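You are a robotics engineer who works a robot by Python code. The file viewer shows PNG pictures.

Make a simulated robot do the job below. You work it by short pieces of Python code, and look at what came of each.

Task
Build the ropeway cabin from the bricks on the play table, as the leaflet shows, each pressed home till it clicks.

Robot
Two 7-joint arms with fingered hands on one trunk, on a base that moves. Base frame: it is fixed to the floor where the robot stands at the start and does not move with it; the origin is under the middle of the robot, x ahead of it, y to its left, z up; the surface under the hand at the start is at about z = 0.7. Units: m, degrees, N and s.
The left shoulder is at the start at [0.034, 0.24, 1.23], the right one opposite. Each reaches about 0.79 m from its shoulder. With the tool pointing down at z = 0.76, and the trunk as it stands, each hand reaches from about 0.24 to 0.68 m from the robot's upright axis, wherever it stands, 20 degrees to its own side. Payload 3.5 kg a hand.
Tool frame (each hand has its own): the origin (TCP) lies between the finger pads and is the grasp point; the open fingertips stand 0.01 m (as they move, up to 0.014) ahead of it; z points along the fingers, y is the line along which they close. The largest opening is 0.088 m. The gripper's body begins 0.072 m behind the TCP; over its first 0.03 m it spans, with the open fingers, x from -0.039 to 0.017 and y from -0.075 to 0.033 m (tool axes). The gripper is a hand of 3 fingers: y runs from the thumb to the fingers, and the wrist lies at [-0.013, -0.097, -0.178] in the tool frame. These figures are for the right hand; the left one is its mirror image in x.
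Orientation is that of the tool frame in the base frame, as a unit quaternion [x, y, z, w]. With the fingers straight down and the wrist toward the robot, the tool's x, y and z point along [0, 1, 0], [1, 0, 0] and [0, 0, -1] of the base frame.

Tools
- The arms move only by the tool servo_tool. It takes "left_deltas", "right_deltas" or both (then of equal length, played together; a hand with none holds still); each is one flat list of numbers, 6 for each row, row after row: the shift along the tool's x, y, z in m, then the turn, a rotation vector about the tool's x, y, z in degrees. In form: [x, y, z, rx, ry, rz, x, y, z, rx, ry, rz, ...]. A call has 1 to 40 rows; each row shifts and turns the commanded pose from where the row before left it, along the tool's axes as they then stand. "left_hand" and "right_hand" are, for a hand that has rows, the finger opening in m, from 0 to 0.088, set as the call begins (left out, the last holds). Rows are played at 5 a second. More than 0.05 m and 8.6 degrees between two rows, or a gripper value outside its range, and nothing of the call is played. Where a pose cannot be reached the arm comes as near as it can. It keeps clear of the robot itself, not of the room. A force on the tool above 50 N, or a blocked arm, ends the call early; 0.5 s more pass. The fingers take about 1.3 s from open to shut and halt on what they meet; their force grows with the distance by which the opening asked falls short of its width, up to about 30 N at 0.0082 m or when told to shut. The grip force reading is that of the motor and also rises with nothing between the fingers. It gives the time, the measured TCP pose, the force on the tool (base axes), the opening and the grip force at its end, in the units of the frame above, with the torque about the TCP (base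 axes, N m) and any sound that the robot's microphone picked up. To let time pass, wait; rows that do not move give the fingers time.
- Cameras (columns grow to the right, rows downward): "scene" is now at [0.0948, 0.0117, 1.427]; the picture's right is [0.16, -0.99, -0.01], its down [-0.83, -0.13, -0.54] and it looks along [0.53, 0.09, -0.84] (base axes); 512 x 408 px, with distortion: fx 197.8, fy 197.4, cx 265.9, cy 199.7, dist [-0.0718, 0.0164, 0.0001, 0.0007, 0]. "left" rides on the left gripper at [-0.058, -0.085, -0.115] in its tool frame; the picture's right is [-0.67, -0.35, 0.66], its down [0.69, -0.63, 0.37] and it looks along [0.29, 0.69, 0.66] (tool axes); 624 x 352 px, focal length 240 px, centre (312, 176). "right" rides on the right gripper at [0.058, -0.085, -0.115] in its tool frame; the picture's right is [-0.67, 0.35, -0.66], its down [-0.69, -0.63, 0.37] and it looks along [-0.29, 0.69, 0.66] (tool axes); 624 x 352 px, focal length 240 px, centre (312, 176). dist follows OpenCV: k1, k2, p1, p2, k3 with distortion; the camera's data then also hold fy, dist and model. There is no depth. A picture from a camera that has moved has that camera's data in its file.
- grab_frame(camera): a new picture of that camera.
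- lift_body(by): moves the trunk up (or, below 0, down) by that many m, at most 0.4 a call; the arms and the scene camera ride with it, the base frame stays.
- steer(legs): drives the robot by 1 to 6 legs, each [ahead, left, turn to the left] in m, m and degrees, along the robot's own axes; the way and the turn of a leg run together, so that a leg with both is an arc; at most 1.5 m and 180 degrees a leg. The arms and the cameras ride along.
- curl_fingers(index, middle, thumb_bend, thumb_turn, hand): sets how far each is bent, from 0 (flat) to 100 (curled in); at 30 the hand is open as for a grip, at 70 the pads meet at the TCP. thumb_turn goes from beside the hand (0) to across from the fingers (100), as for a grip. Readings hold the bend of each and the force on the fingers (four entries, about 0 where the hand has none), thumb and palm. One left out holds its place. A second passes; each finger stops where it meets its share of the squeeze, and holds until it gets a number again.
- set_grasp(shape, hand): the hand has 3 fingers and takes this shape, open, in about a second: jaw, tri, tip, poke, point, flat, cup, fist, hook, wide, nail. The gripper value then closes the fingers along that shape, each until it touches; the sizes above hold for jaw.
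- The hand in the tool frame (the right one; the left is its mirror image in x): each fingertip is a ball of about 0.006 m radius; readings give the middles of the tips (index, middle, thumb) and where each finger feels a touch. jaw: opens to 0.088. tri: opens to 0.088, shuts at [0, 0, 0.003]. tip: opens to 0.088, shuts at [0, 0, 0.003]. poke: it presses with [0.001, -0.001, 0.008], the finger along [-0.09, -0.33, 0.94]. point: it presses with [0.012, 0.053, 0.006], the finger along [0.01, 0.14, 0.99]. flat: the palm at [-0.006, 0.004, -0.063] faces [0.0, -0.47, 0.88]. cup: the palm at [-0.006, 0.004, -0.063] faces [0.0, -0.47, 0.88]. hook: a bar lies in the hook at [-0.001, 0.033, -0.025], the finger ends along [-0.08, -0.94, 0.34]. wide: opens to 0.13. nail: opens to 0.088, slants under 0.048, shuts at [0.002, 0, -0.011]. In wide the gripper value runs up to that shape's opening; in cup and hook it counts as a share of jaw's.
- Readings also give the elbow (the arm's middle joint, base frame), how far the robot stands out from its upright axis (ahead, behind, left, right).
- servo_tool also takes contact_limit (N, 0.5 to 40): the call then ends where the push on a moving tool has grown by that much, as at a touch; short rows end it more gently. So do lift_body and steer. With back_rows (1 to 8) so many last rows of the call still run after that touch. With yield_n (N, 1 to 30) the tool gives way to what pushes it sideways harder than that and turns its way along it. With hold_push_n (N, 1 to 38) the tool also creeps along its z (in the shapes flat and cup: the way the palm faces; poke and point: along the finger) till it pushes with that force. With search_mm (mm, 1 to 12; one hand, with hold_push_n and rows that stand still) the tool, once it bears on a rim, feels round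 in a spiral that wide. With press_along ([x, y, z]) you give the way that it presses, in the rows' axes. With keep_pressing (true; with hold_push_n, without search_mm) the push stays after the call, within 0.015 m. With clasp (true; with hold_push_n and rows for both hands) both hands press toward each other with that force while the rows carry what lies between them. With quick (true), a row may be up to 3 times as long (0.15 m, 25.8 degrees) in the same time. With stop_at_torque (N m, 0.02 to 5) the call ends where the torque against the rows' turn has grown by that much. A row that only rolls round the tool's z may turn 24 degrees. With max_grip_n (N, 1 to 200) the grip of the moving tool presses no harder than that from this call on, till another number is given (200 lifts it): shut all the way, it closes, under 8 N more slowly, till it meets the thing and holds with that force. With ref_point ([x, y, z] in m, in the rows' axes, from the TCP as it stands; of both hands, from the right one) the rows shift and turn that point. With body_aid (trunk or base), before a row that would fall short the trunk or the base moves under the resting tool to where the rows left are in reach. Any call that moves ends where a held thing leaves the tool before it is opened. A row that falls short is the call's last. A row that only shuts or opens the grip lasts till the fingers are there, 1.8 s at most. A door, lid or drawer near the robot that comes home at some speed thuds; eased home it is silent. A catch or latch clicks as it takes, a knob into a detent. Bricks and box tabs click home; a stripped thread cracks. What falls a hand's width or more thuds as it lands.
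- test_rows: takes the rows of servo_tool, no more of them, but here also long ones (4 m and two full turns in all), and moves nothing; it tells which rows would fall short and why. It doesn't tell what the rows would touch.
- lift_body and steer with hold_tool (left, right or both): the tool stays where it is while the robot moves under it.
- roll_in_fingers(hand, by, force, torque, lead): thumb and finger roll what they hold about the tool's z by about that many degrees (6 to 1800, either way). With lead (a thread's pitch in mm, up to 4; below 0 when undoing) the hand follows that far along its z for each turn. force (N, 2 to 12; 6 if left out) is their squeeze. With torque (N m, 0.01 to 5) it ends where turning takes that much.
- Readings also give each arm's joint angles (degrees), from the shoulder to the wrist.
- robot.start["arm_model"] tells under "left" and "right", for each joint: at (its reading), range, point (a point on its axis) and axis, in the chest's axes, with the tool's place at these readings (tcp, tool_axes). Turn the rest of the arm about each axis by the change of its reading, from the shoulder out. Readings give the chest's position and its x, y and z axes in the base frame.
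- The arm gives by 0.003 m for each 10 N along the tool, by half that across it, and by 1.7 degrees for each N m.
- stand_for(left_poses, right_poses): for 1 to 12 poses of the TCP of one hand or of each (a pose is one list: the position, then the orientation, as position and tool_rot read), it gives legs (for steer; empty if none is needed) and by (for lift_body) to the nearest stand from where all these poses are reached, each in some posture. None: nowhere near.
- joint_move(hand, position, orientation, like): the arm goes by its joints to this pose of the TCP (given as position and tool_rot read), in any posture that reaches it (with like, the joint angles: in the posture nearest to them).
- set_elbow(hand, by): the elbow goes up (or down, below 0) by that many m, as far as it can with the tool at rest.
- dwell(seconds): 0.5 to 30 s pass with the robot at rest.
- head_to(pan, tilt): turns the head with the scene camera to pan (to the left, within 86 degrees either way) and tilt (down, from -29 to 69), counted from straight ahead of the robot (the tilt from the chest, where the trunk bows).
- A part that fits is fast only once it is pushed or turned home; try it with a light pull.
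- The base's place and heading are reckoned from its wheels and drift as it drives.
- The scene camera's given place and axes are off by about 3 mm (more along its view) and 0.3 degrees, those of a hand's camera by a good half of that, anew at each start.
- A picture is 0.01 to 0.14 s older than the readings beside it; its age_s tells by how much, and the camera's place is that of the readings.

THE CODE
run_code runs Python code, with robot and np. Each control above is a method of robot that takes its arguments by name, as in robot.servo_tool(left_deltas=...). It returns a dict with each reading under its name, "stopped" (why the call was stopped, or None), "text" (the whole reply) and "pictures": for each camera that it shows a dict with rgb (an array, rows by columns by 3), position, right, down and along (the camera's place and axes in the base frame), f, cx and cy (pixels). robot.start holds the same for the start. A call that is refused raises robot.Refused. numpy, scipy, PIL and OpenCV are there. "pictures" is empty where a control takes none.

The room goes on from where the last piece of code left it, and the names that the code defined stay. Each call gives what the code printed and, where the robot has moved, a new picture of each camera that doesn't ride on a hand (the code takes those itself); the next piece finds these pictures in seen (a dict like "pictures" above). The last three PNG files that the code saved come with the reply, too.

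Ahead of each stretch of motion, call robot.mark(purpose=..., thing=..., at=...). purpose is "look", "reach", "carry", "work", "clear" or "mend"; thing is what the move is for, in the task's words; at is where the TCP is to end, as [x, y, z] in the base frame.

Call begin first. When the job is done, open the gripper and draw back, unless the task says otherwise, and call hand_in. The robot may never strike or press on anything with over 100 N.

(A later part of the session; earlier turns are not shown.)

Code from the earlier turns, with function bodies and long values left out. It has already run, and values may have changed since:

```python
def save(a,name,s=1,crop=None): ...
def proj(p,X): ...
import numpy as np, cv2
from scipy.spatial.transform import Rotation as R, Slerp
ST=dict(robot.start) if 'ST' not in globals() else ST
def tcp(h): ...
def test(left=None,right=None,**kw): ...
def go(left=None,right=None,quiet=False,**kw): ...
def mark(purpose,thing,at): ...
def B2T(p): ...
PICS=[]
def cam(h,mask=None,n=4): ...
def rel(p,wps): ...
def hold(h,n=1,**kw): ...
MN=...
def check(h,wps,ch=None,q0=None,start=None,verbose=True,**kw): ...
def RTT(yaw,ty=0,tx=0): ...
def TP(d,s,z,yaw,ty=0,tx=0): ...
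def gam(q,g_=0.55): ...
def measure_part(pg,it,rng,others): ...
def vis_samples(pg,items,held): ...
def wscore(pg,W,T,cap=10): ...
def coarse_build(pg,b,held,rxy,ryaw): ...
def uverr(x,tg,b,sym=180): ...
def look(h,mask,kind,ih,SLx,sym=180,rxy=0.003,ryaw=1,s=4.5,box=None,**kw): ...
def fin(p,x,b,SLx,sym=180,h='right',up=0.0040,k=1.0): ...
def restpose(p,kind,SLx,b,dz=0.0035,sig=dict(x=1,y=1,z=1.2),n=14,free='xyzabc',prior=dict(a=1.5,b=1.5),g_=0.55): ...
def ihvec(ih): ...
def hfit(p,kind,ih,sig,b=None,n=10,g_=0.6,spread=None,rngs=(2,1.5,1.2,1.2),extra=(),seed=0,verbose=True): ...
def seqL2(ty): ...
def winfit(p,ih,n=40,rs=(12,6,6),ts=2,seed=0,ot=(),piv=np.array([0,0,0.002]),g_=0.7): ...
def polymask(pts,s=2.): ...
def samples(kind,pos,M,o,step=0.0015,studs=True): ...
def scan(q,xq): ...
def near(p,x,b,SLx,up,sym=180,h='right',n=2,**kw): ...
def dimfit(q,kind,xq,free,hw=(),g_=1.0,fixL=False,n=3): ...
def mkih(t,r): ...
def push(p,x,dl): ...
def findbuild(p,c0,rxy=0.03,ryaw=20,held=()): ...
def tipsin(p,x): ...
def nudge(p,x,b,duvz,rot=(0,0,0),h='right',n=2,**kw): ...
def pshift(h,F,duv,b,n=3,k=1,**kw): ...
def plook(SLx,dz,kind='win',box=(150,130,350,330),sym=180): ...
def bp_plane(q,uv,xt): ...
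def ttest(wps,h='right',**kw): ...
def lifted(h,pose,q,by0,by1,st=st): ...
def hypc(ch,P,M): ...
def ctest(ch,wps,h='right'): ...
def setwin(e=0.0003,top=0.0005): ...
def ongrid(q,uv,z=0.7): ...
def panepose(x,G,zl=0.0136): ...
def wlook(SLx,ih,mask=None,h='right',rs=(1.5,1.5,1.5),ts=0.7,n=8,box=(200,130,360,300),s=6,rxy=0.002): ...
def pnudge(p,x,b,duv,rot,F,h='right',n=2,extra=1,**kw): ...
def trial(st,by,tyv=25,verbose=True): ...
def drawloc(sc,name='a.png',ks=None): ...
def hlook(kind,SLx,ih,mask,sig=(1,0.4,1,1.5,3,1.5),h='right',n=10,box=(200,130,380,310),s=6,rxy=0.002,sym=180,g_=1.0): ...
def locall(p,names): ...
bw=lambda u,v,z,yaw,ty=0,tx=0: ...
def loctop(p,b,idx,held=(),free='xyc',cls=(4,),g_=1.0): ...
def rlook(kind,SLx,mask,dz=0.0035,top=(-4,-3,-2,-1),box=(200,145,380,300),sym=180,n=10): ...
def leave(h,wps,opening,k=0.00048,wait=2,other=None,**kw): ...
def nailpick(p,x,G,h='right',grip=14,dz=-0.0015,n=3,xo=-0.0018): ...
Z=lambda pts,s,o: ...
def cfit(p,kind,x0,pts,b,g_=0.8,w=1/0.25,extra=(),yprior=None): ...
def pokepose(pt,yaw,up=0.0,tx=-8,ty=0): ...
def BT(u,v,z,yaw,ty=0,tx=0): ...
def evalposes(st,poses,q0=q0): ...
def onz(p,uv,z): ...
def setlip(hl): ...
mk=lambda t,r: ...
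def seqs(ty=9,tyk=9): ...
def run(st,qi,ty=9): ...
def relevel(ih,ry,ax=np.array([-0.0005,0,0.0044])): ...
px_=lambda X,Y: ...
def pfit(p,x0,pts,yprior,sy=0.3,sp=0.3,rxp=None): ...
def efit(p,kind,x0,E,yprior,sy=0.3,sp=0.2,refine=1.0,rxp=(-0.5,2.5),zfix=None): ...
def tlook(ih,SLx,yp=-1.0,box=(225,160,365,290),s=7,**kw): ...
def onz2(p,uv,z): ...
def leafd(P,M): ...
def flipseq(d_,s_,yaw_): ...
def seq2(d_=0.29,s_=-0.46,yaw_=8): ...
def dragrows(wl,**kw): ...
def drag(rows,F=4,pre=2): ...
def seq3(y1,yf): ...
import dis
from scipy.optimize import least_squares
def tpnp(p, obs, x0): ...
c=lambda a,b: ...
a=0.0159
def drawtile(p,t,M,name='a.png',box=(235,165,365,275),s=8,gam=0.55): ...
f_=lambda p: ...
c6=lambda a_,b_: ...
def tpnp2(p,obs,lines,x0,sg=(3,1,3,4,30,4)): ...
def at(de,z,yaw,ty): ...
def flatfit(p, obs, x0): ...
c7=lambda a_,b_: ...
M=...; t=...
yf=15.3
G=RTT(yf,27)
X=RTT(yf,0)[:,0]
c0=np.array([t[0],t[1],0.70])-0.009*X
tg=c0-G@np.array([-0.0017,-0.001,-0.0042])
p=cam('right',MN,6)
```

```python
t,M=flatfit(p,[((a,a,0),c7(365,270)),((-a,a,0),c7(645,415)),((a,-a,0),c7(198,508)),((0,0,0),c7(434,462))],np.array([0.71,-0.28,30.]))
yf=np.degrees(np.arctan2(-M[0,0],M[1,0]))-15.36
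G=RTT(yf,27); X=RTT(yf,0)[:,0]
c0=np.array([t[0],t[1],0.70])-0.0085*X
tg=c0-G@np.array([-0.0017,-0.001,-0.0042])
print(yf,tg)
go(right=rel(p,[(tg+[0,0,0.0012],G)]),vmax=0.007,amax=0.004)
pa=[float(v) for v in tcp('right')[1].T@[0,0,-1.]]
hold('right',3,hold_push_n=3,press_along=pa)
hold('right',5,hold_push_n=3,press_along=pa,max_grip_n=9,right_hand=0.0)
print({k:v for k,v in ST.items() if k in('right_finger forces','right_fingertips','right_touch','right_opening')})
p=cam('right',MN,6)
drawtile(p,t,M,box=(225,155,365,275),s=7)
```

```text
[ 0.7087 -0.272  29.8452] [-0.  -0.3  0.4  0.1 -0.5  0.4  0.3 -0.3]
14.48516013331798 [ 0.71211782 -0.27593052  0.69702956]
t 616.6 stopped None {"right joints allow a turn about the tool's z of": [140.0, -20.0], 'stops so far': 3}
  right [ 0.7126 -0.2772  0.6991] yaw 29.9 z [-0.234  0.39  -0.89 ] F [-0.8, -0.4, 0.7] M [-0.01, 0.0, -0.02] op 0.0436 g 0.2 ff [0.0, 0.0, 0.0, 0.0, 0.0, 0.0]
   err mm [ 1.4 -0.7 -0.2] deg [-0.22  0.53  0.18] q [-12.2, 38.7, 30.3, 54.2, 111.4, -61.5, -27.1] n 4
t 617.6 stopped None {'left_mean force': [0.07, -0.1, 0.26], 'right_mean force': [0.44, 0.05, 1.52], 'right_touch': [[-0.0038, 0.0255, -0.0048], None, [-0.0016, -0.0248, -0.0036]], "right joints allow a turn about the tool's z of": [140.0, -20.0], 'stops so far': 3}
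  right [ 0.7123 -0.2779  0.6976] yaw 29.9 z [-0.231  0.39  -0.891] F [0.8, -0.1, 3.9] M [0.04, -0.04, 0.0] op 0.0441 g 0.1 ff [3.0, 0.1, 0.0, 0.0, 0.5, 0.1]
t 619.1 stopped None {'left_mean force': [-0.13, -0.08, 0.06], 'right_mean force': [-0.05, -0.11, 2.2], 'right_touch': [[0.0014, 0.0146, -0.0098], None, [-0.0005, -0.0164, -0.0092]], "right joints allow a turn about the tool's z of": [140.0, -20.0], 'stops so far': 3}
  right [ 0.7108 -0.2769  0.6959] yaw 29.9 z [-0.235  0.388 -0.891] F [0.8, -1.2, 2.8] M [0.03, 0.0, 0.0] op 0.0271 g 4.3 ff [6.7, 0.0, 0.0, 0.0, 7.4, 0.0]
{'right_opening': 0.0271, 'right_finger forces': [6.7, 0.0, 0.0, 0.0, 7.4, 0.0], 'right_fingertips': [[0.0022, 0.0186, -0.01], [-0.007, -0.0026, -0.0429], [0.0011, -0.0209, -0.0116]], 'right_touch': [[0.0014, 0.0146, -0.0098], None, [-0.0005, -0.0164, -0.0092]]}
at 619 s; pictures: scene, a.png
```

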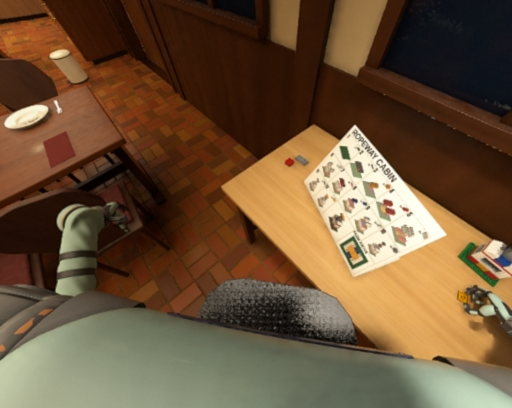

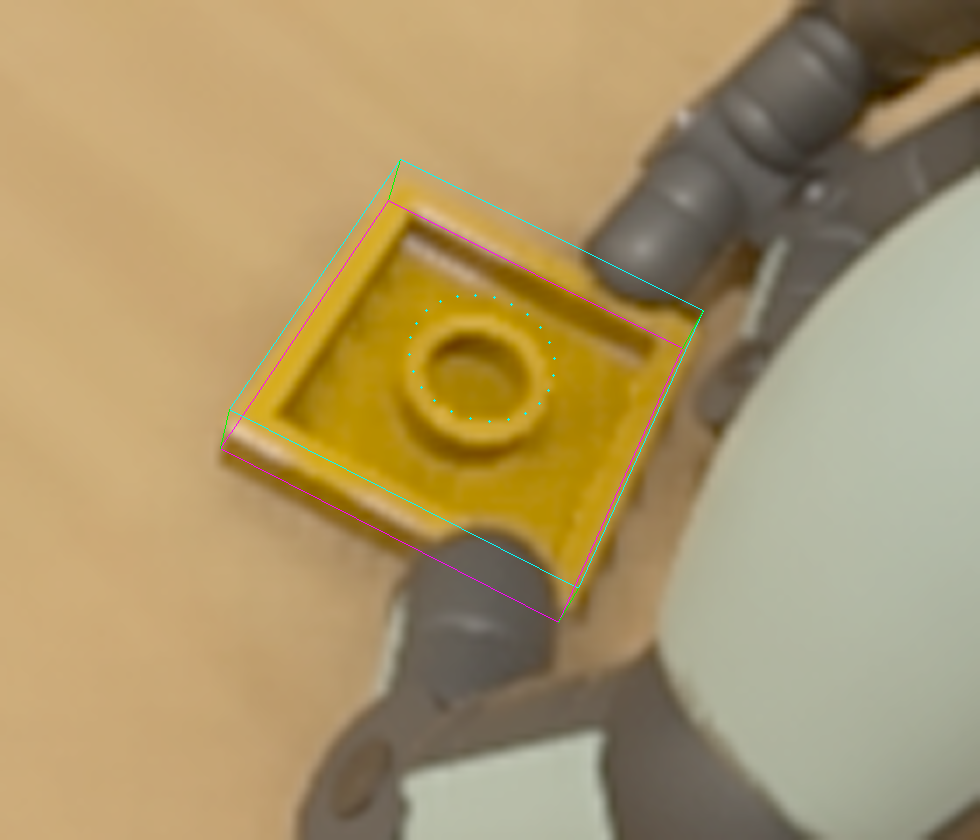

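```python
P0,M0=tcp('right'); d_,s_,_=B2T(P0)
W=[TP(d_,s_,0.704,yf-1,21),TP(d_,s_-0.002,0.714,yf-4,0),TP(d_,s_-0.005,0.7205,7,-25),TP(d_,s_-0.008,0.7225,5,-52)]
check('right',W)
mark('mend','yellow tile (turn it over on its edge)',W[-1][0])
go(right=W,amax=0.005,wmax=6.5)
print({k:v for k,v in ST.items() if k in('right_finger forces','right_fingertips','right_touch','right_opening')})
p=cam('right',MN,6)
Mi=R.from_rotvec(np.radians([-3,-27,0])).as_matrix()
drawtile(p,p['tcp']+p['M']@(np.array([-0.001,-0.001,-0.0085])+Mi@[0.0085,0,0]),p['M']@Mi,box=(225,155,365,275),s=7)
```

```text
check right ikerr 0.0003 {'leaf': (0.095, 'fore'), 'table': (0.014, 'cam'), 'sill': (0.293, 'wr'), 'wall': (0.259, 'palm')} q [-10.  18.  17.  87. -21. -68.  38.] elbow [-0.056 -0.415  0.922]
t 623.5 stopped stopped in row 20 (right hand): the held thing left the tool; the commanded pose is now the measured one {"right joints allow a turn about the tool's z of": [100.0, -160.0], 'stops so far': 3, 'stopped in row 20 (right hand)': 'the held thing left the tool; the commanded pose is now the measured one'}
  right [ 0.715  -0.2843  0.7232] yaw 20.3 z [ 0.271 -0.726 -0.632] F [-0.5, 0.1, 0.3] M [0.01, 0.0, -0.01] op 0.0115 g 0.0 ff [0.0, 0.1, 0.1, 0.0, 0.0, 0.0]
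   err mm [2.1 0.3 0.7] deg [ 1.18  0.23 -0.07] q [-10.0, 16.7, 20.0, 88.0, -20.9, -66.3, 35.6] n 20
{'right_opening': 0.0115, 'right_finger forces': [0.0, 0.1, 0.1, 0.0, 0.0, 0.0], 'right_fingertips': [[0.0023, 0.0091, -0.0096], [-0.0076, -0.0046, -0.0404], [0.0008, -0.014, -0.0111]], 'right_touch': [[0.0014, 0.0146, -0.0098], None, [-0.0005, -0.0164, -0.0092]]}
at 624 s; pictures: scene, a.png
```

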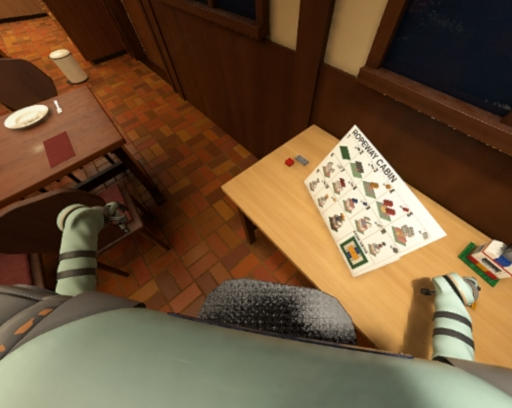

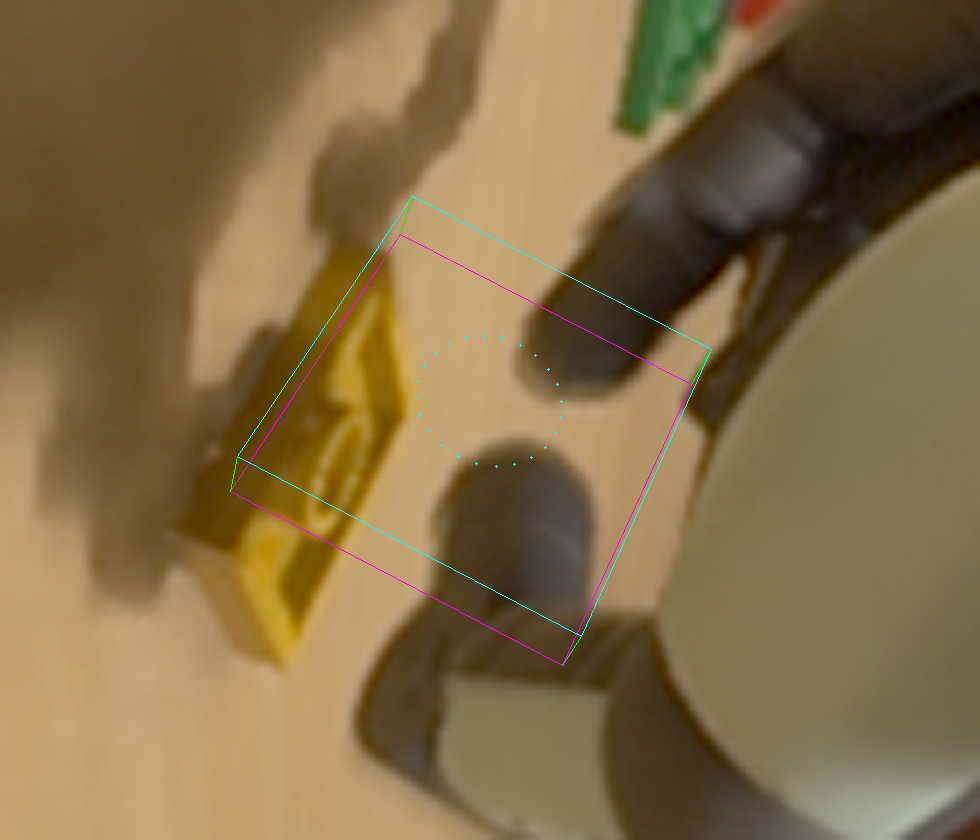

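```python
print(len(PICS))
last=None
for i,q in enumerate(PICS):
    st=q.get('st'); h_=q.get('h')
    if not st or h_ not in('left','right'): continue
    ff=st.get(h_+'_finger forces',[0]*6)
    if max(ff)<1.5: continue
    key=(h_,st.get(h_+'_shape'),round(st.get(h_+'_opening',0),3),tuple(np.round(st[h_+'_position'],3)))
    if key==last: continue
    last=key
    Mz=R.from_quat(st[h_+'_tool_rot']).as_matrix()
    tt=st.get('time',st.get('t'))
    tch=st.get(h_+'_touch')
    print(i,tt,h_[0],st.get(h_+'_shape'),st.get(h_+'_opening'),'z',st[h_+'_position'][2],'ty',round(np.degrees(np.arcsin(Mz[2,0]))),'tx',round(np.degrees(np.arcsin(Mz[2,1]))),[ff[0],ff[1],ff[4]],'Fz',st[h_+'_ft_force'][2],[None if v is None else [round(x*1000,1) for x in v] for v in tch] if tch else None)
```

```text
8, -6.5], None, [-0.2, -16.9, -6.4]]
139 None r nail 0.0256 z 0.7712 ty 17 tx -2 [16.6, 0.1, 17.9] Fz 3.1 [[-0.8, 14.8, -6.8], None, [-0.7, -17.4, -5.2]]
140 None r nail 0.0274 z 0.768 ty 18 tx -1 [29.4, 0.0, 36.2] Fz 27.7 [[-0.8, 14.9, -6.5], None, [-0.1, -16.3, -6.8]]
141 None r nail 0.0282 z 0.7637 ty 17 tx -4 [45.6, 0.0, 39.5] Fz 32.5 [[0.4, 13.8, -9.5], None, [2.9, -20.4, -9.2]]
143 None r nail 0.0253 z 0.6957 ty 17 tx 0 [13.7, 0.1, 15.4] Fz 2.4 [[-0.2, 14.0, -6.6], None, [-1.9, -16.5, -7.7]]
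144 None r nail 0.0245 z 0.7846 ty 18 tx 0 [8.4, 0.1, 7.1] Fz 1.2 [[1.1, 15.0, -5.3], None, [-1.5, -16.0, -5.0]]
145 None r nail 0.0241 z 0.7768 ty 23 tx -1 [7.7, 0.1, 6.5] Fz -1.4 [[1.5, 14.8, -4.6], None, [-2.4, -16.2, -4.9]]
146 None r nail 0.0241 z 0.7772 ty 22 tx -1 [7.9, 0.0, 6.4] Fz 0.9 [[1.2, 14.5, -4.7], None, [-2.1, -15.7, -5.4]]
147 None r nail 0.0243 z 0.7746 ty 21 tx 0 [15.4, 0.0, 10.4] Fz 2.6 [[1.0, 16.4, -5.7], None, [-2.5, -15.8, -4.6]]
150 None r poke 0.0 z 0.7881 ty 5 tx 8 [5.4, 0.1, 0.0] Fz 4.5 [[3.7, 1.7, 8.7], None, None]
151 None r poke 0.0 z 0.7834 ty 5 tx 9 [33.8, 0.0, 0.0] Fz 32.9 [[3.9, 1.8, 8.2], None, None]
155 None r jaw 0.0231 z 0.7175 ty 0 tx 0 [11.3, 6.2, 17.4] Fz 0.0 [[4.9, 14.5, 3.4], [-9.6, 15.2, 4.4], [-0.8, -16.8, 3.3]]
156 None r jaw 0.0224 z 0.8112 ty -1 tx 2 [11.6, 5.6, 17.1] Fz 0.8 [[6.1, 13.4, 4.3], [-8.7, 14.1, 3.9], [0.6, -16.6, 3.8]]
159 None r jaw 0.0228 z 0.8003 ty -1 tx 1 [11.2, 6.3, 17.4] Fz -0.2 [[5.6, 13.8, 3.9], [-9.5, 13.9, 2.5], [0.4, -17.1, 3.4]]
160 None r jaw 0.0228 z 0.7976 ty -2 tx 1 [11.6, 6.6, 19.4] Fz 7.4 [[6.1, 14.5, 3.1], [-9.0, 14.0, 2.8], [0.0, -16.9, 2.3]]
161 None r jaw 0.0217 z 0.7914 ty -2 tx 1 [22.1, 11.6, 33.4] Fz 28.1 [[8.6, 13.7, 2.7], [-8.4, 14.2, 0.9], [1.2, -19.2, 3.4]]
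163 None r jaw 0.0579 z 0.7133 ty 0 tx 0 [9.2, 5.9, 15.0] Fz -0.4 [[5.0, 34.1, 4.1], [-8.8, 32.8, 2.1], [0.5, -29.7, 1.4]]
164 None r jaw 0.0569 z 0.8052 ty 0 tx -1 [10.4, 7.4, 17.8] Fz 0.4 [[5.3, 33.2, 4.4], [-8.8, 32.2, 2.3], [0.2, -29.5, 3.4]]
166 None r jaw 0.0565 z 0.7948 ty 0 tx -1 [11.6, 6.7, 18.2] Fz -0.2 [[3.9, 34.0, 4.1], [-8.5, 33.3, 3.5], [0.1, -30.6, 3.1]]
167 None r jaw 0.0564 z 0.7919 ty -1 tx -1 [11.1, 7.0, 18.8] Fz 5.7 [[4.7, 33.1, 2.7], [-9.2, 32.8, 2.7], [0.1, -31.5, 2.8]]
168 None r jaw 0.05 z 0.7886 ty -1 tx 0 [17.6, 11.5, 30.5] Fz 29.1 [[5.5, 32.7, 3.1], [-9.3, 33.4, 2.0], [-0.6, -30.0, 2.0]]
169 None r jaw 0.0501 z 0.7861 ty -1 tx 0 [18.7, 12.1, 30.1] Fz 31.3 [[4.9, 32.9, 2.8], [-8.2, 33.1, 2.1], [-1.9, -29.8, 2.2]]
172 None r jaw 0.0566 z 0.7125 ty 0 tx 0 [11.7, 6.4, 18.0] Fz 0.6 [[5.0, 33.3, 2.8], [-10.3, 33.2, 3.5], [-0.1, -29.9, 2.8]]
173 None r jaw 0.0565 z 0.8005 ty -1 tx -1 [10.7, 6.9, 17.7] Fz 0.3 [[5.1, 32.8, 4.6], [-10.4, 34.0, 2.9], [-0.5, -29.7, 2.7]]
175 None r jaw 0.0562 z 0.7927 ty 0 tx -1 [11.0, 6.6, 17.6] Fz 0.5 [[4.9, 34.2, 4.3], [-10.1, 34.0, 2.4], [-0.3, -30.1, 2.6]]
176 None r jaw 0.0562 z 0.7924 ty -1 tx -1 [11.0, 6.7, 17.6] Fz 0.7 [[5.1, 33.9, 4.2], [-10.1, 33.4, 3.2], [0.3, -30.7, 3.4]]
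177 None r jaw 0.0561 z 0.793 ty -1 tx -1 [11.2, 6.6, 17.7] Fz 0.0 [[5.0, 34.3, 3.6], [-10.1, 33.4, 3.1], [-0.2, -29.8, 3.5]]
178 None r jaw 0.0557 z 0.7918 ty -1 tx 0 [12.1, 6.3, 18.0] Fz 7.4 [[4.5, 32.8, 3.2], [-9.7, 32.9, 3.9], [-0.5, -29.2, 3.6]]
179 None r jaw 0.0453 z 0.768 ty -1 tx 0 [18.3, 9.4, 26.9] Fz 19.9 [[4.6, 34.0, 2.8], [-10.7, 32.5, 2.2], [0.2, -29.6, 0.0]]
182 None r jaw 0.0264 z 0.715 ty 0 tx 0 [10.0, 5.1, 15.0] Fz -0.4 [[4.6, 15.0, 2.0], [-8.7, 15.2, 3.3], [0.1, -15.5, 1.6]]
183 None r jaw 0.0252 z 0.8228 ty 0 tx 0 [10.0, 5.6, 15.5] Fz -0.8 [[5.6, 15.2, 2.7], [-8.3, 15.0, 3.4], [-0.6, -16.4, 2.0]]
185 None r jaw 0.0252 z 0.817 ty 0 tx 0 [9.9, 5.6, 15.6] Fz -0.5 [[5.4, 14.8, 3.6], [-7.9, 15.3, 2.8], [-0.1, -15.5, 2.2]]
186 None r jaw 0.0252 z 0.8146 ty 0 tx 0 [10.2, 6.0, 16.6] Fz 5.4 [[5.1, 15.5, 3.1], [-9.1, 14.6, 3.7], [-0.6, -15.4, 2.0]]
187 None r jaw 0.0229 z 0.8135 ty 0 tx 0 [21.1, 11.6, 30.3] Fz 19.0 [[0.8, 15.4, 3.7], [-9.2, 15.1, 2.7], [0.0, -16.6, 1.5]]
188 None r jaw 0.0231 z 0.815 ty 0 tx 0 [19.8, 10.3, 28.2] Fz 4.7 [[0.8, 14.9, 3.3], [-9.4, 14.8, 3.0], [0.1, -17.0, 2.1]]
189 None r jaw 0.023 z 0.8153 ty -2 tx -1 [19.7, 9.7, 27.4] Fz 1.5 [[0.9, 15.3, 3.2], [-8.4, 13.4, 3.0], [0.5, -16.8, 1.2]]
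190 None r jaw 0.0225 z 0.8143 ty -3 tx -1 [19.3, 9.7, 27.6] Fz 0.0 [[1.3, 15.2, 3.5], [-7.4, 13.1, 2.4], [0.4, -16.4, 1.5]]
192 None r jaw 0.0225 z 0.8083 ty -2 tx -1 [22.4, 11.6, 29.5] Fz 20.1 [[0.4, 14.5, 2.7], [-7.5, 14.3, 2.6], [-0.8, -16.5, 2.8]]
194 None r jaw 0.0216 z 0.7159 ty 0 tx 0 [16.0, 10.5, 26.3] Fz 0.1 [[7.8, 13.5, 2.6], [-8.7, 14.4, 3.3], [-0.3, -18.4, 2.3]]
195 None r jaw 0.0213 z 0.8419 ty -1 tx -1 [16.7, 8.6, 25.3] Fz -0.3 [[7.2, 13.8, 3.5], [-8.2, 14.2, 2.8], [2.2, -16.9, 2.3]]
197 None r jaw 0.0213 z 0.8386 ty -3 tx 0 [16.8, 8.7, 25.3] Fz 0.2 [[8.0, 14.0, 2.8], [-8.5, 14.3, 3.0], [1.4, -17.1, 1.2]]
198 None r jaw 0.0212 z 0.8364 ty -3 tx -1 [17.1, 8.8, 25.5] Fz -0.3 [[2.8, 15.1, 3.4], [-7.0, 12.4, 3.2], [4.0, -17.0, 2.1]]
199 None r jaw 0.0202 z 0.8379 ty 0 tx -1 [13.6, 12.2, 25.8] Fz -0.3 [[7.4, 11.9, 2.8], [-8.4, 15.8, 4.1], [-6.2, -16.7, 1.7]]
200 None r jaw 0.023 z 0.84 ty -2 tx -1 [10.2, 4.6, 14.7] Fz -1.2 [[3.8, 15.7, 4.0], [-9.1, 13.3, 3.2], [1.1, -17.2, 2.1]]
202 None r jaw 0.023 z 0.8368 ty -1 tx 0 [9.3, 5.5, 14.8] Fz 0.5 [[4.0, 14.0, 3.7], [-8.3, 14.2, 3.2], [-1.0, -16.8, 2.3]]
203 None r jaw 0.0236 z 0.8341 ty -1 tx 0 [10.5, 5.7, 14.7] Fz 5.0 [[4.2, 14.7, 4.3], [-9.3, 13.7, 3.1], [-0.5, -17.3, 2.3]]
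204 None r jaw 0.0235 z 0.8288 ty -1 tx 0 [14.6, 7.5, 21.4] Fz 18.9 [[3.4, 13.6, 3.7], [-8.6, 13.6, 3.3], [0.1, -17.1, 2.2]]
207 None r nail 0.026 z 0.6955 ty 9 tx 0 [14.4, 0.0, 15.7] Fz 3.3 [[-0.6, 14.8, -6.4], None, [0.0, -17.2, -6.9]]
208 None r nail 0.0237 z 0.8498 ty 14 tx 0 [13.0, 0.0, 12.4] Fz 0.1 [[-0.9, 14.6, -4.5], None, [-2.3, -16.2, -5.4]]
209 None r nail 0.0233 z 0.8424 ty 22 tx -1 [13.8, 0.0, 12.5] Fz -0.5 [[-1.4, 14.7, -5.2], None, [-1.0, -15.7, -4.8]]
210 None r nail 0.0237 z 0.8381 ty 24 tx -1 [17.1, 0.1, 13.1] Fz 3.7 [[0.5, 15.7, -5.4], None, [-2.5, -15.8, -5.4]]
211 None r nail 0.0256 z 0.834 ty 24 tx -1 [42.0, 0.0, 24.5] Fz 19.2 [[0.2, 15.6, -7.3], None, [-2.0, -16.9, -4.9]]
213 None r nail 0.0254 z 0.6957 ty 5 tx 0 [13.7, 0.0, 14.7] Fz 4.5 [[-0.5, 15.1, -9.1], None, [0.0, -17.3, -7.3]]
214 None r nail 0.0239 z 0.8529 ty 13 tx 0 [12.5, 0.0, 12.2] Fz 0.2 [[-0.8, 14.4, -5.3], None, [-2.0, -16.8, -3.1]]
215 None r nail 0.0239 z 0.846 ty 24 tx -1 [12.5, 0.0, 12.1] Fz -1.5 [[-1.2, 15.0, -5.7], None, [-2.3, -17.4, -4.4]]
216 None r nail 0.0239 z 0.8436 ty 24 tx -1 [15.0, 0.0, 12.6] Fz 6.1 [[-1.1, 15.4, -4.6], None, [-1.6, -16.5, -4.3]]
217 None r nail 0.0254 z 0.8404 ty 24 tx -1 [28.9, 0.1, 23.1] Fz 17.4 [[-2.2, 14.5, -5.6], None, [-0.8, -16.9, -5.7]]
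220 None r nail 0.0284 z 0.6962 ty 2 tx 0 [2.8, 0.0, 3.0] Fz -0.1 [[0.9, 13.8, -10.8], None, [1.2, -16.6, -10.0]]
221 None r nail 0.0263 z 0.6965 ty 2 tx 0 [14.3, 0.0, 14.6] Fz 4.3 [[0.2, 15.1, -7.0], None, [-0.9, -17.4, -7.7]]
226 None r poke 0.0 z 0.7153 ty -5 tx 10 [1.6, 0.1, 0.0] Fz 1.4 [[5.0, 3.8, 10.0], None, None]
227 None r poke 0.0 z 0.7109 ty -8 tx 5 [3.3, 0.0, 0.1] Fz 2.6 [[1.0, -0.1, 5.1], None, None]
228 None r poke 0.0 z 0.7109 ty -14 tx -3 [6.8, 0.0, 0.0] Fz 4.3 [[2.4, 2.4, 7.4], None, None]
231 None r nail 0.0255 z 0.6958 ty 24 tx 0 [10.0, 0.0, 11.2] Fz 4.0 [[0.7, 15.3, -8.1], None, [-0.3, -17.2, -8.6]]
233 None r nail 0.0246 z 0.7185 ty -49 tx 0 [4.0, 0.0, 4.2] Fz 0.4 [[1.0, 14.1, -9.4], None, [-1.3, -17.8, -4.1]]
235 None r nail 0.0246 z 0.7161 ty -49 tx 0 [4.0, 0.1, 4.2] Fz 0.7 [[1.0, 14.0, -9.5], None, [-1.0, -17.8, -5.0]]
236 None r nail 0.0246 z 0.7111 ty -49 tx 0 [4.6, 0.0, 4.5] Fz 1.9 [[1.1, 14.1, -8.7], None, [-0.8, -18.2, -4.5]]
237 None r nail 0.0255 z 0.7087 ty -49 tx 0 [5.8, 0.0, 5.2] Fz 3.1 [[0.2, 14.1, -7.8], None, [-2.0, -18.3, -5.2]]
241 None r nail 0.0271 z 0.6959 ty 27 tx -1 [6.7, 0.0, 7.4] Fz 2.8 [[1.4, 14.6, -9.8], None, [-0.5, -16.4, -9.2]]
at 624 s; pictures: none, as the robot has not moved
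```

```python
last=None
for i,q in enumerate(PICS[:140]):
    st=q.get('st'); h_=q.get('h')
    if not st or h_ not in('left','right'): continue
    ff=st.get(h_+'_finger forces',[0]*6)
    if max(ff)<1.5: continue
    if not(st.get(h_+'_shape')=='nail' or i<60): continue
    key=(h_,st.get(h_+'_shape'),round(st.get(h_+'_opening',0),3),tuple(np.round(st[h_+'_position'],3)))
    if key==last: continue
    last=key
    Mz=R.from_quat(st[h_+'_tool_rot']).as_matrix()
    tch=st.get(h_+'_touch')
    print(i,h_[0],st.get(h_+'_shape'),st.get(h_+'_opening'),'z',st[h_+'_position'][2],'ty',round(np.degrees(np.arcsin(Mz[2,0]))),round(np.degrees(np.arcsin(Mz[2,1]))),[ff[0],ff[1],ff[4]],'Fz',st[h_+'_ft_force'][2],[None if v is None else [round(x*1000) for x in v] for v in tch] if tch else None)
```

```text
0 r jaw 0.0463 z 0.7142 ty 0 0 [0.0, 0.1, 4.0] Fz 3.7 [None, None, [0, -28, 7]]
3 r jaw 0.0282 z 0.7111 ty 0 0 [3.7, 1.8, 6.0] Fz 6.0 [[5, 16, 5], [-9, 16, 5], [0, -16, 5]]
6 r nail 0.0281 z 0.6955 ty 0 0 [4.3, 0.1, 1.7] Fz 3.1 [[4, 15, -7], None, [2, -17, -10]]
7 r nail 0.0255 z 0.7214 ty 0 0 [6.5, 0.0, 6.7] Fz -0.7 [[0, 14, -6], None, [-1, -16, -5]]
8 r nail 0.0246 z 0.7172 ty 3 -3 [8.0, 0.0, 6.0] Fz -0.4 [[1, 15, -6], None, [-2, -16, -5]]
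11 r poke 0.0 z 0.723 ty 0 1 [20.6, 0.0, 0.1] Fz 20.7 [[5, 1, 8], None, None]
12 r poke 0.0 z 0.7218 ty 0 1 [33.9, 0.1, 0.1] Fz 33.2 [[4, 2, 7], None, None]
17 r wide 0.0898 z 0.7083 ty 0 1 [0.3, 5.6, 0.4] Fz 5.5 [None, [-7, 57, 8], [0, -48, -1]]
20 r nail 0.0279 z 0.6957 ty 0 0 [6.1, 0.0, 4.5] Fz 2.4 [[2, 15, -8], None, [1, -17, -11]]
21 r nail 0.0251 z 0.7203 ty 0 0 [5.2, 0.0, 4.7] Fz 0.7 [[-2, 15, -7], None, [-2, -17, -6]]
22 r nail 0.0251 z 0.7109 ty 16 -2 [9.8, 0.0, 5.6] Fz 2.1 [[1, 16, -6], None, [-2, -18, -4]]
24 r poke 0.0001 z 0.7207 ty 0 1 [33.2, 0.0, 0.1] Fz 33.2 [[5, 1, 7], None, None]
27 r jaw 0.0252 z 0.7175 ty 0 0 [12.4, 6.3, 18.4] Fz 0.1 [[4, 14, 3], [-9, 15, 3], [1, -18, 2]]
28 r jaw 0.0227 z 0.7435 ty 0 0 [12.2, 6.2, 18.4] Fz 0.1 [[5, 14, 3], [-9, 13, 2], [1, -17, 3]]
29 r jaw 0.0229 z 0.7346 ty -1 0 [12.4, 7.0, 19.0] Fz 1.0 [[5, 14, 3], [-10, 14, 3], [0, -17, 2]]
30 r jaw 0.0229 z 0.7336 ty -1 1 [12.7, 6.2, 18.8] Fz 1.3 [[4, 14, 4], [-9, 14, 3], [0, -17, 2]]
31 r jaw 0.0218 z 0.7289 ty 0 1 [21.6, 10.2, 32.3] Fz 16.2 [[8, 14, 3], [-8, 15, 3], [1, -18, 2]]
33 r jaw 0.0253 z 0.7136 ty 0 0 [12.1, 6.3, 18.2] Fz -0.2 [[5, 14, 2], [-9, 14, 3], [-1, -18, 3]]
34 r jaw 0.023 z 0.759 ty 0 0 [12.2, 6.6, 18.7] Fz 0.8 [[5, 14, 3], [-10, 14, 3], [0, -18, 3]]
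35 r jaw 0.0229 z 0.7331 ty -1 0 [11.9, 7.1, 19.0] Fz 0.0 [[5, 14, 3], [-9, 14, 3], [0, -18, 2]]
36 r jaw 0.0213 z 0.7264 ty -1 0 [20.2, 10.6, 37.8] Fz 16.0 [[9, 12, 3], [-8, 14, 2], [1, -20, 3]]
47 l nail 0.0271 z 0.695 ty 5 0 [8.1, 0.1, 7.1] Fz 4.5 [[-2, 15, -7], None, [0, -17, -8]]
50 l nail 0.0451 z 0.695 ty 0 0 [0.2, 0.0, 2.1] Fz 1.6 [None, None, [3, -25, -4]]
51 l nail 0.0293 z 0.6947 ty 0 0 [2.6, 0.0, 1.3] Fz 1.3 [[-3, 15, -7], None, [-1, -18, -10]]
52 l nail 0.0265 z 0.695 ty 0 0 [12.6, 0.0, 13.1] Fz 1.6 [[0, 15, -8], None, [1, -17, -8]]
53 l nail 0.026 z 0.7093 ty 0 0 [12.0, 0.0, 11.9] Fz -0.3 [[0, 15, -7], None, [1, -17, -8]]
54 l nail 0.0255 z 0.7074 ty 0 0 [11.3, 0.0, 11.8] Fz -0.3 [[1, 14, -6], None, [2, -17, -6]]
55 l nail 0.0253 z 0.7073 ty 0 0 [12.5, 0.0, 12.9] Fz 0.2 [[0, 15, -6], None, [2, -17, -5]]
56 l nail 0.0254 z 0.6986 ty 0 0 [12.7, 0.0, 13.3] Fz 0.3 [[1, 15, -7], None, [1, -17, -4]]
59 l nail 0.0622 z 0.729 ty 0 0 [11.0, 0.1, 11.0] Fz 0.2 [[0, 31, -3], None, [0, -32, -2]]
60 l nail 0.0621 z 0.7348 ty 5 -1 [10.6, 0.0, 10.6] Fz 0.5 [[0, 32, -4], None, [-1, -31, -3]]
133 r nail 0.0256 z 0.6968 ty 13 0 [13.7, 0.1, 15.4] Fz 3.9 [[0, 15, -7], None, [-1, -16, -7]]
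134 r nail 0.0237 z 0.7783 ty 13 -1 [13.0, 0.0, 12.7] Fz 0.4 [[-2, 15, -6], None, [-2, -18, -5]]
135 r nail 0.0236 z 0.775 ty 17 -1 [13.0, 0.0, 13.0] Fz 0.2 [[-1, 15, -5], None, [-2, -17, -5]]
136 r nail 0.0236 z 0.7758 ty 17 -2 [12.9, 0.1, 12.8] Fz -0.3 [[-1, 15, -5], None, [-2, -17, -5]]
137 r nail 0.0244 z 0.7743 ty 18 -1 [16.3, 0.1, 16.4] Fz 8.8 [[-1, 16, -7], None, [-2, -17, -5]]
138 r nail 0.027 z 0.7713 ty 17 -1 [32.4, 0.0, 36.7] Fz 27.9 [[0, 15, -6], None, [0, -17, -6]]
139 r nail 0.0256 z 0.7712 ty 17 -2 [16.6, 0.1, 17.9] Fz 3.1 [[-1, 15, -7], None, [-1, -17, -5]]
at 624 s; pictures: none, as the robot has not moved
```

```python
def ray_tool(p,uv):
    d=np.array(p['along'])+np.array(p['right'])*(uv[0]-p['cx'])/p['f']+np.array(p['down'])*(uv[1]-p['cy'])/p['f']
    return p['M'].T@(np.array(p['position'])-p['tcp']), p['M'].T@d
def onx(p,uv,x):
    o,d=ray_tool(p,uv); k=(x-o[0])/d[0]; return (o+k*d)*1000, k
q=PICS[241]
save(np.clip((q['rgb']/255.)**0.6*255,0,255).astype(np.uint8),'b.png',8,(265,130,385,260))
for nm,uv,x in [('mid knuckle',c7(725,390),-0.009),('index tip',c7(645,255),0.0015),('thumb tip',c7(485,590),0.0005)]:
    print(nm,onx(q,uv,x))
q=PICS[240]
for nm,uv,x in [('mid knuckle',c7(725,395),-0.009),('index tip',c7(678,212),0.0),('thumb tip',c7(455,670),0.0)]:
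    print(nm,onx(q,uv,x))
print(q['st']['right_fingertips'])
p=cam('right',MN,6)
t2,M2=flatfit(p,[((a,a,0),c7(378,243)),((-a,a,0),c7(407,405)),((a,-a,0),c7(235,555)),((-a,-a,0),c7(285,668)),((a,-a,0.0064),c7(175,528))],np.array([0.71,-0.29,20.]))
drawtile(p,t2,M2,box=(225,155,365,275),s=7)
print(B2T(t2))
```

```text
mid knuckle (array([ -9.        ,  10.10940577, -15.03615277]), np.float64(0.15342559510389867))
index tip (array([ 1.5       , 20.81341165, -9.19304795]), np.float64(0.16172200030603562))
thumb tip (array([  0.5       , -17.925367  ,  -8.30571928]), np.float64(0.13570342897977056))
mid knuckle (array([ -9.        ,   9.36167462, -15.35157297]), np.float64(0.15269710940995998))
index tip (array([ 6.93889390e-15,  2.90095645e+01, -8.52158140e+00]), np.float64(0.16828236055346946))
thumb tip (array([-6.93889390e-15, -2.53116445e+01, -8.77567669e+00]), np.float64(0.130405926690359))
[[-0.0003, 0.0269, -0.0103], [-0.0084, -0.0027, -0.0398], [0.0012, -0.0278, -0.0113]]
[ 0.7163 -0.2929 32.2388] [ 2.   1.   1.9 -0.5 -0.7 -0.4  0.2  0.6 -1.8 -0.3]
[ 0.31809983 -0.47215331  0.7064    ]
at 624 s; pictures: b.png, a.png
```

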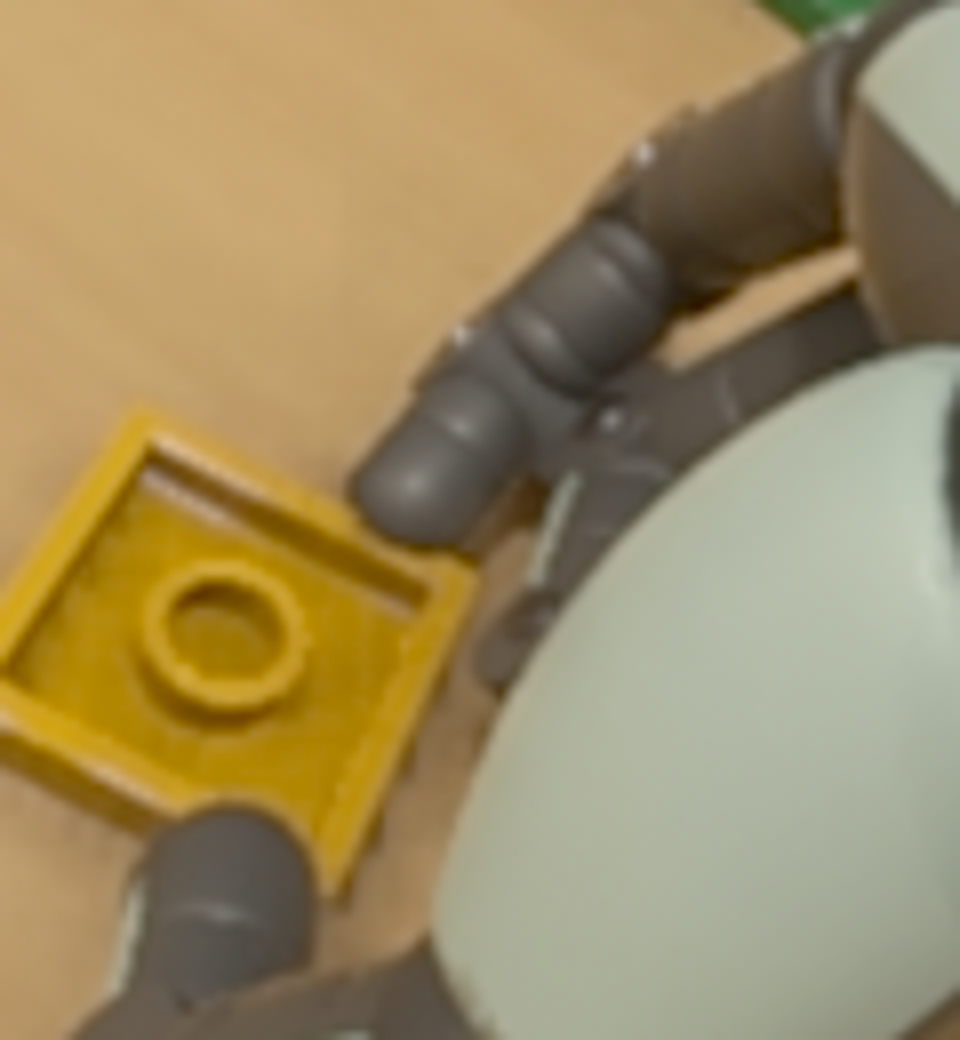

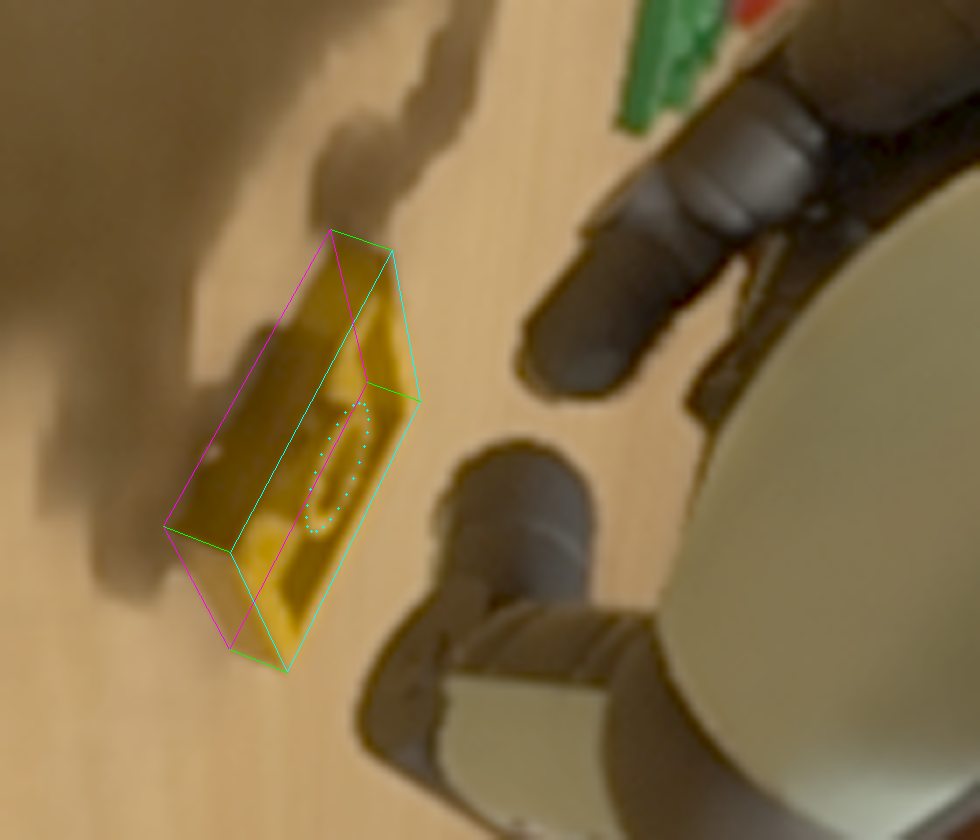

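```python
t,M=t2,M2
for yf in (16.5,-73.5):
    G=RTT(yf,36); X=RTT(yf,0)[:,0]
    ball=np.array([t[0],t[1],0.706])-0.0075*X
    tg=ball-G@np.array([0.001,-0.001,-0.0105])
    d_,s_,_=B2T(tg)
    W=[TP(d_,s_,0.73,(yf+5)/2,-10),(tg+[0,0,0.014],G),(tg,G),TP(d_,s_,0.704,yf,30),TP(0.316,-0.475,0.718,(yf+5)/2,-5),TP(0.316,-0.475,0.722,5,-52)]
    print(yf,tg)
    for k in (3,6): check('right',W[:k])
    print(test(right=W)['text'][:40])
```

```text
16.5 [ 0.71824312 -0.29417598  0.69691754]
check right ikerr 0.0003 {'leaf': (0.1, 'fore'), 'table': (0.022, 'cam'), 'sill': (0.283, 'wr'), 'wall': (0.254, 'palm')} q [  1.  46.  31.  20. 129. -80. -41.] elbow [ 0.076 -0.469  1.003]
check right ikerr 0.0003 {'leaf': (0.1, 'fore'), 'table': (0.014, 'cam'), 'sill': (0.283, 'wr'), 'wall': (0.254, 'palm')} q [-12.  22.  15.  87. -18. -69.  42.] elbow [-0.053 -0.433  0.93 ]
26 rows: every row is in reach
right fingertips at the last pose, as now bent (base frame): [[0.716, -0.285, 0.725], [0.703, -0.272, 0.751], [0.701, -0.291, 0.726]]
every row is in reach
right fingertips a
-73.5 [ 0.7149782  -0.29486604  0.69691754]
check right ikerr 0.0003 {'leaf': (0.097, 'fore'), 'table': (0.02, 'cam'), 'sill': (0.278, 'wr'), 'wall': (0.261, 'palm')} q [  3.  -5.  64.  88.  -5. -40.  80.] elbow [-0.076 -0.297  0.899]
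check right ikerr 0.0003 {'leaf': (0.097, 'fore'), 'table': (0.014, 'cam'), 'sill': (0.278, 'wr'), 'wall': (0.261, 'palm')} q [-11.  16.  21.  87. -23. -65.  35.] elbow [-0.062 -0.41   0.92 ]
34 rows: every row is in reach
right fingertips at the last pose, as now bent (base frame): [[0.716, -0.285, 0.725], [0.703, -0.272, 0.752], [0.701, -0.291, 0.727]]
every row is in reach
right fingertips a
at 624 s; pictures: scene
```

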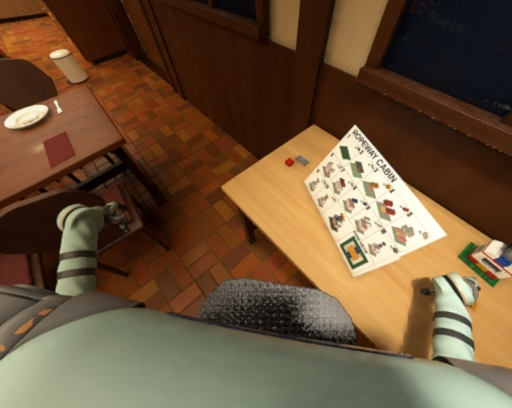

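```python
yf=-73.5
G=RTT(yf,36); X=RTT(yf,0)[:,0]
ball=np.array([t[0],t[1],0.706])-0.0075*X
tg=ball-G@np.array([0.001,-0.001,-0.0105])
d_,s_,_=B2T(tg)
W=[TP(d_,s_,0.728,-25,-12),(tg+[0,0,0.014],G)]
mark('mend','yellow tile (pinch it deeper to turn it over)',tg)
check('right',W)
go(right=W,right_hand=0.042)
p=cam('right',MN,6)
Mq=np.array([X,np.cross([0,0,-1.],X),[0,0,-1.]]).T
drawtile(p,t,Mq,box=(225,155,365,275),s=7)
```

```text
check right ikerr 0.0003 {'leaf': (0.098, 'fore'), 'table': (0.02, 'cam'), 'sill': (0.282, 'wr'), 'wall': (0.261, 'palm')} q [  3.  -6.  65.  91.  -3. -43.  79.] elbow [-0.077 -0.294  0.899]
t 627.9 stopped None {"right joints allow a turn about the tool's z of": [140.0, -320.0], 'stops so far': 3}
  right [ 0.7152 -0.2937  0.7096] yaw -57.8 z [ 0.497  0.321 -0.806] F [0.0, 0.0, 0.6] M [-0.04, -0.02, -0.03] op 0.0426 g 0.1 ff [0.0, 0.1, 0.0, 0.1, 0.1, 0.0]
   err mm [ 0.2  1.2 -1.3] deg [0.55 0.   0.32] q [-14.8, 10.1, 34.8, 90.5, -5.4, -51.5, 118.7] n 18
at 628 s; pictures: scene, a.png
```

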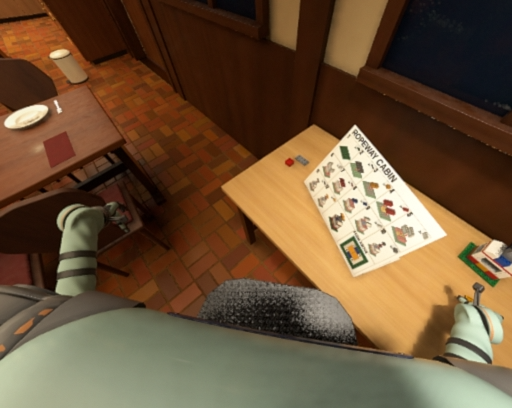

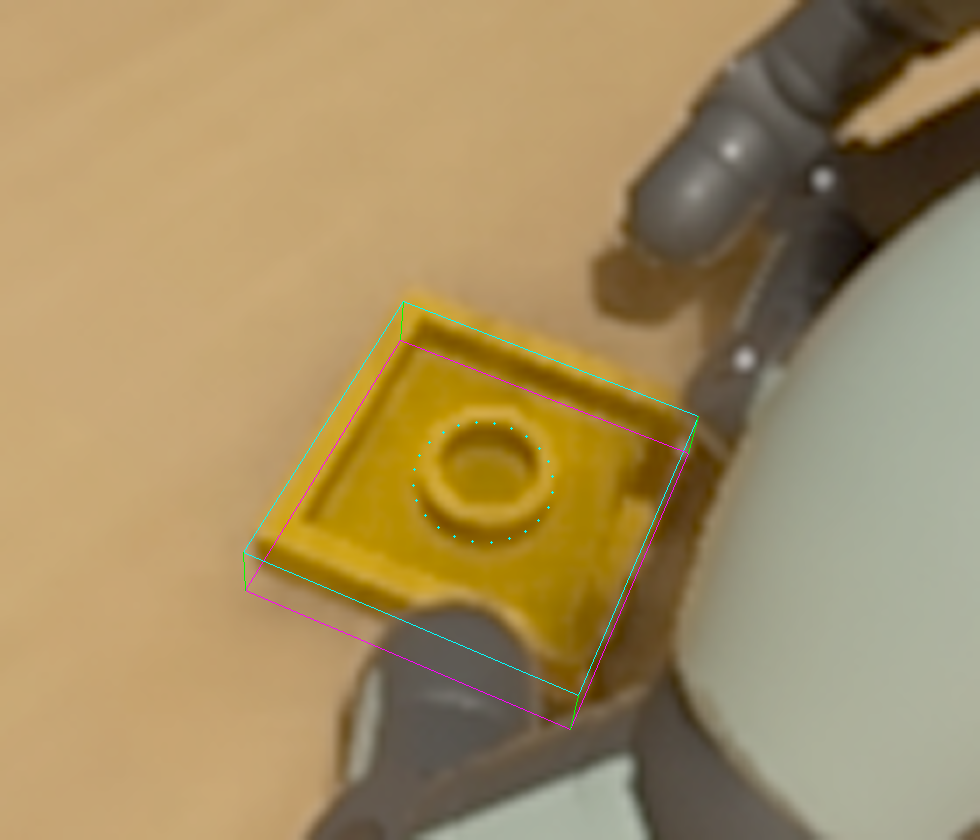

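```python
t,M=flatfit(p,[((a,a,0),c7(412,283)),((-a,a,0),c7(694,402)),((a,-a,0),c7(257,529)),((0,0,0),c7(487,463))],np.array([0.716,-0.293,-58.]))
drawtile(p,t,M,box=(225,155,365,275),s=7)
yf=np.degrees(np.arctan2(-M[0,0],M[1,0]))-15.36
G=RTT(yf,36); X=RTT(yf,0)[:,0]
ball=np.array([t[0],t[1],0.706])-0.007*X
tg=ball-G@np.array([0.001,-0.0005,-0.0105])
print(yf,tg,p['tcp'],ST['right_fingertips'])
```

```text
[  0.7177  -0.2945 -58.5325] [-0.3  0.2  1.1 -0.4 -0.9  0.2  0.2 -0.2]
-73.89252991809826 [ 0.71659646 -0.29575857  0.69691754] [ 0.7154385  -0.29523889  0.71023632] [[0.0003, 0.0269, -0.0107], [-0.0067, -0.0032, -0.0391], [0.0002, -0.0276, -0.0116]]
at 628 s; pictures: a.png
```

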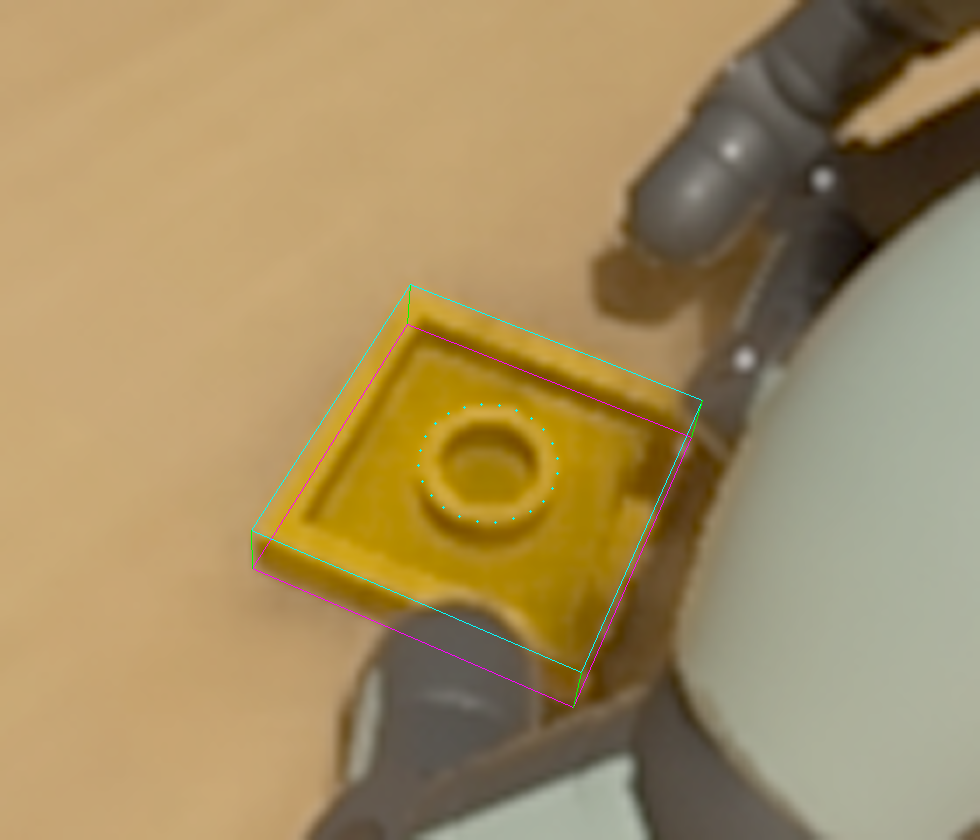

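```python
def fs(): print({k:v for k,v in ST.items() if k in('right_finger forces','right_fingertips','right_touch','right_opening')})
def balls():
    P,Mt=tcp('right'); tp=ST['right_fingertips']; tc=ST['right_touch']
    print('ball heights',[round((P+Mt@np.array(tp[i]))[2]*1000-700,1) for i in (0,2)],'touch heights',[None if tc[i] is None else round((P+Mt@np.array(tc[i]))[2]*1000-700,1) for i in (0,1,2)])
go(right=rel(p,[(tg+[0,0,0.0012],G)]),vmax=0.007,amax=0.004,right_hand=0.039)
pa=[float(v) for v in tcp('right')[1].T@[0,0,-1.]]
hold('right',4,hold_push_n=14,press_along=pa)
fs();balls()
p=cam('right',MN,6)
drawtile(p,t,M,box=(225,155,365,275),s=7)
```

```text
t 628.9 stopped None {'right_touch': [[-0.003, 0.0218, -0.0053], None, None], "right joints allow a turn about the tool's z of": [140.0, -320.0], 'stops so far': 3}
  right [ 0.716  -0.2957  0.6984] yaw -58.4 z [ 0.499  0.305 -0.811] F [-0.1, 0.6, 0.0] M [0.02, 0.0, 0.0] op 0.0391 g 0.1 ff [0.5, 0.1, 0.0, 0.0, 0.1, 0.0]
   err mm [-0.3 -1.5  0.9] deg [-0.27  0.1   0.04] q [-14.7, 11.8, 32.3, 87.4, -8.1, -51.0, 123.4] n 3
t 630.2 stopped None {'left_mean force': [-0.06, 0.01, 0.15], 'right_mean force': [0.14, -0.51, 10.37], 'right_touch': [[-0.0036, 0.0232, -0.0063], None, [-0.0021, -0.0259, -0.0042]], "right joints allow a turn about the tool's z of": [140.0, -40.0], 'stops so far': 3}
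  right [ 0.7166 -0.2943  0.698 ] yaw -58.2 z [ 0.503  0.308 -0.807] F [1.3, -2.2, 13.1] M [-0.07, 0.12, 0.06] op 0.0399 g 0.1 ff [7.5, 0.0, 0.1, 0.0, 6.0, 0.1]
{'right_opening': 0.0399, 'right_finger forces': [7.5, 0.0, 0.1, 0.0, 6.0, 0.1], 'right_fingertips': [[0.001, 0.0261, -0.011], [-0.0067, -0.0032, -0.0391], [0.0017, -0.0257, -0.0122]], 'right_touch': [[-0.0036, 0.0232, -0.0063], None, [-0.0021, -0.0259, -0.0042]]}
ball heights [np.float64(7.6), np.float64(8.7)] touch heights [np.float64(1.1), None, np.float64(0.0)]
at 630 s; pictures: scene, a.png
```

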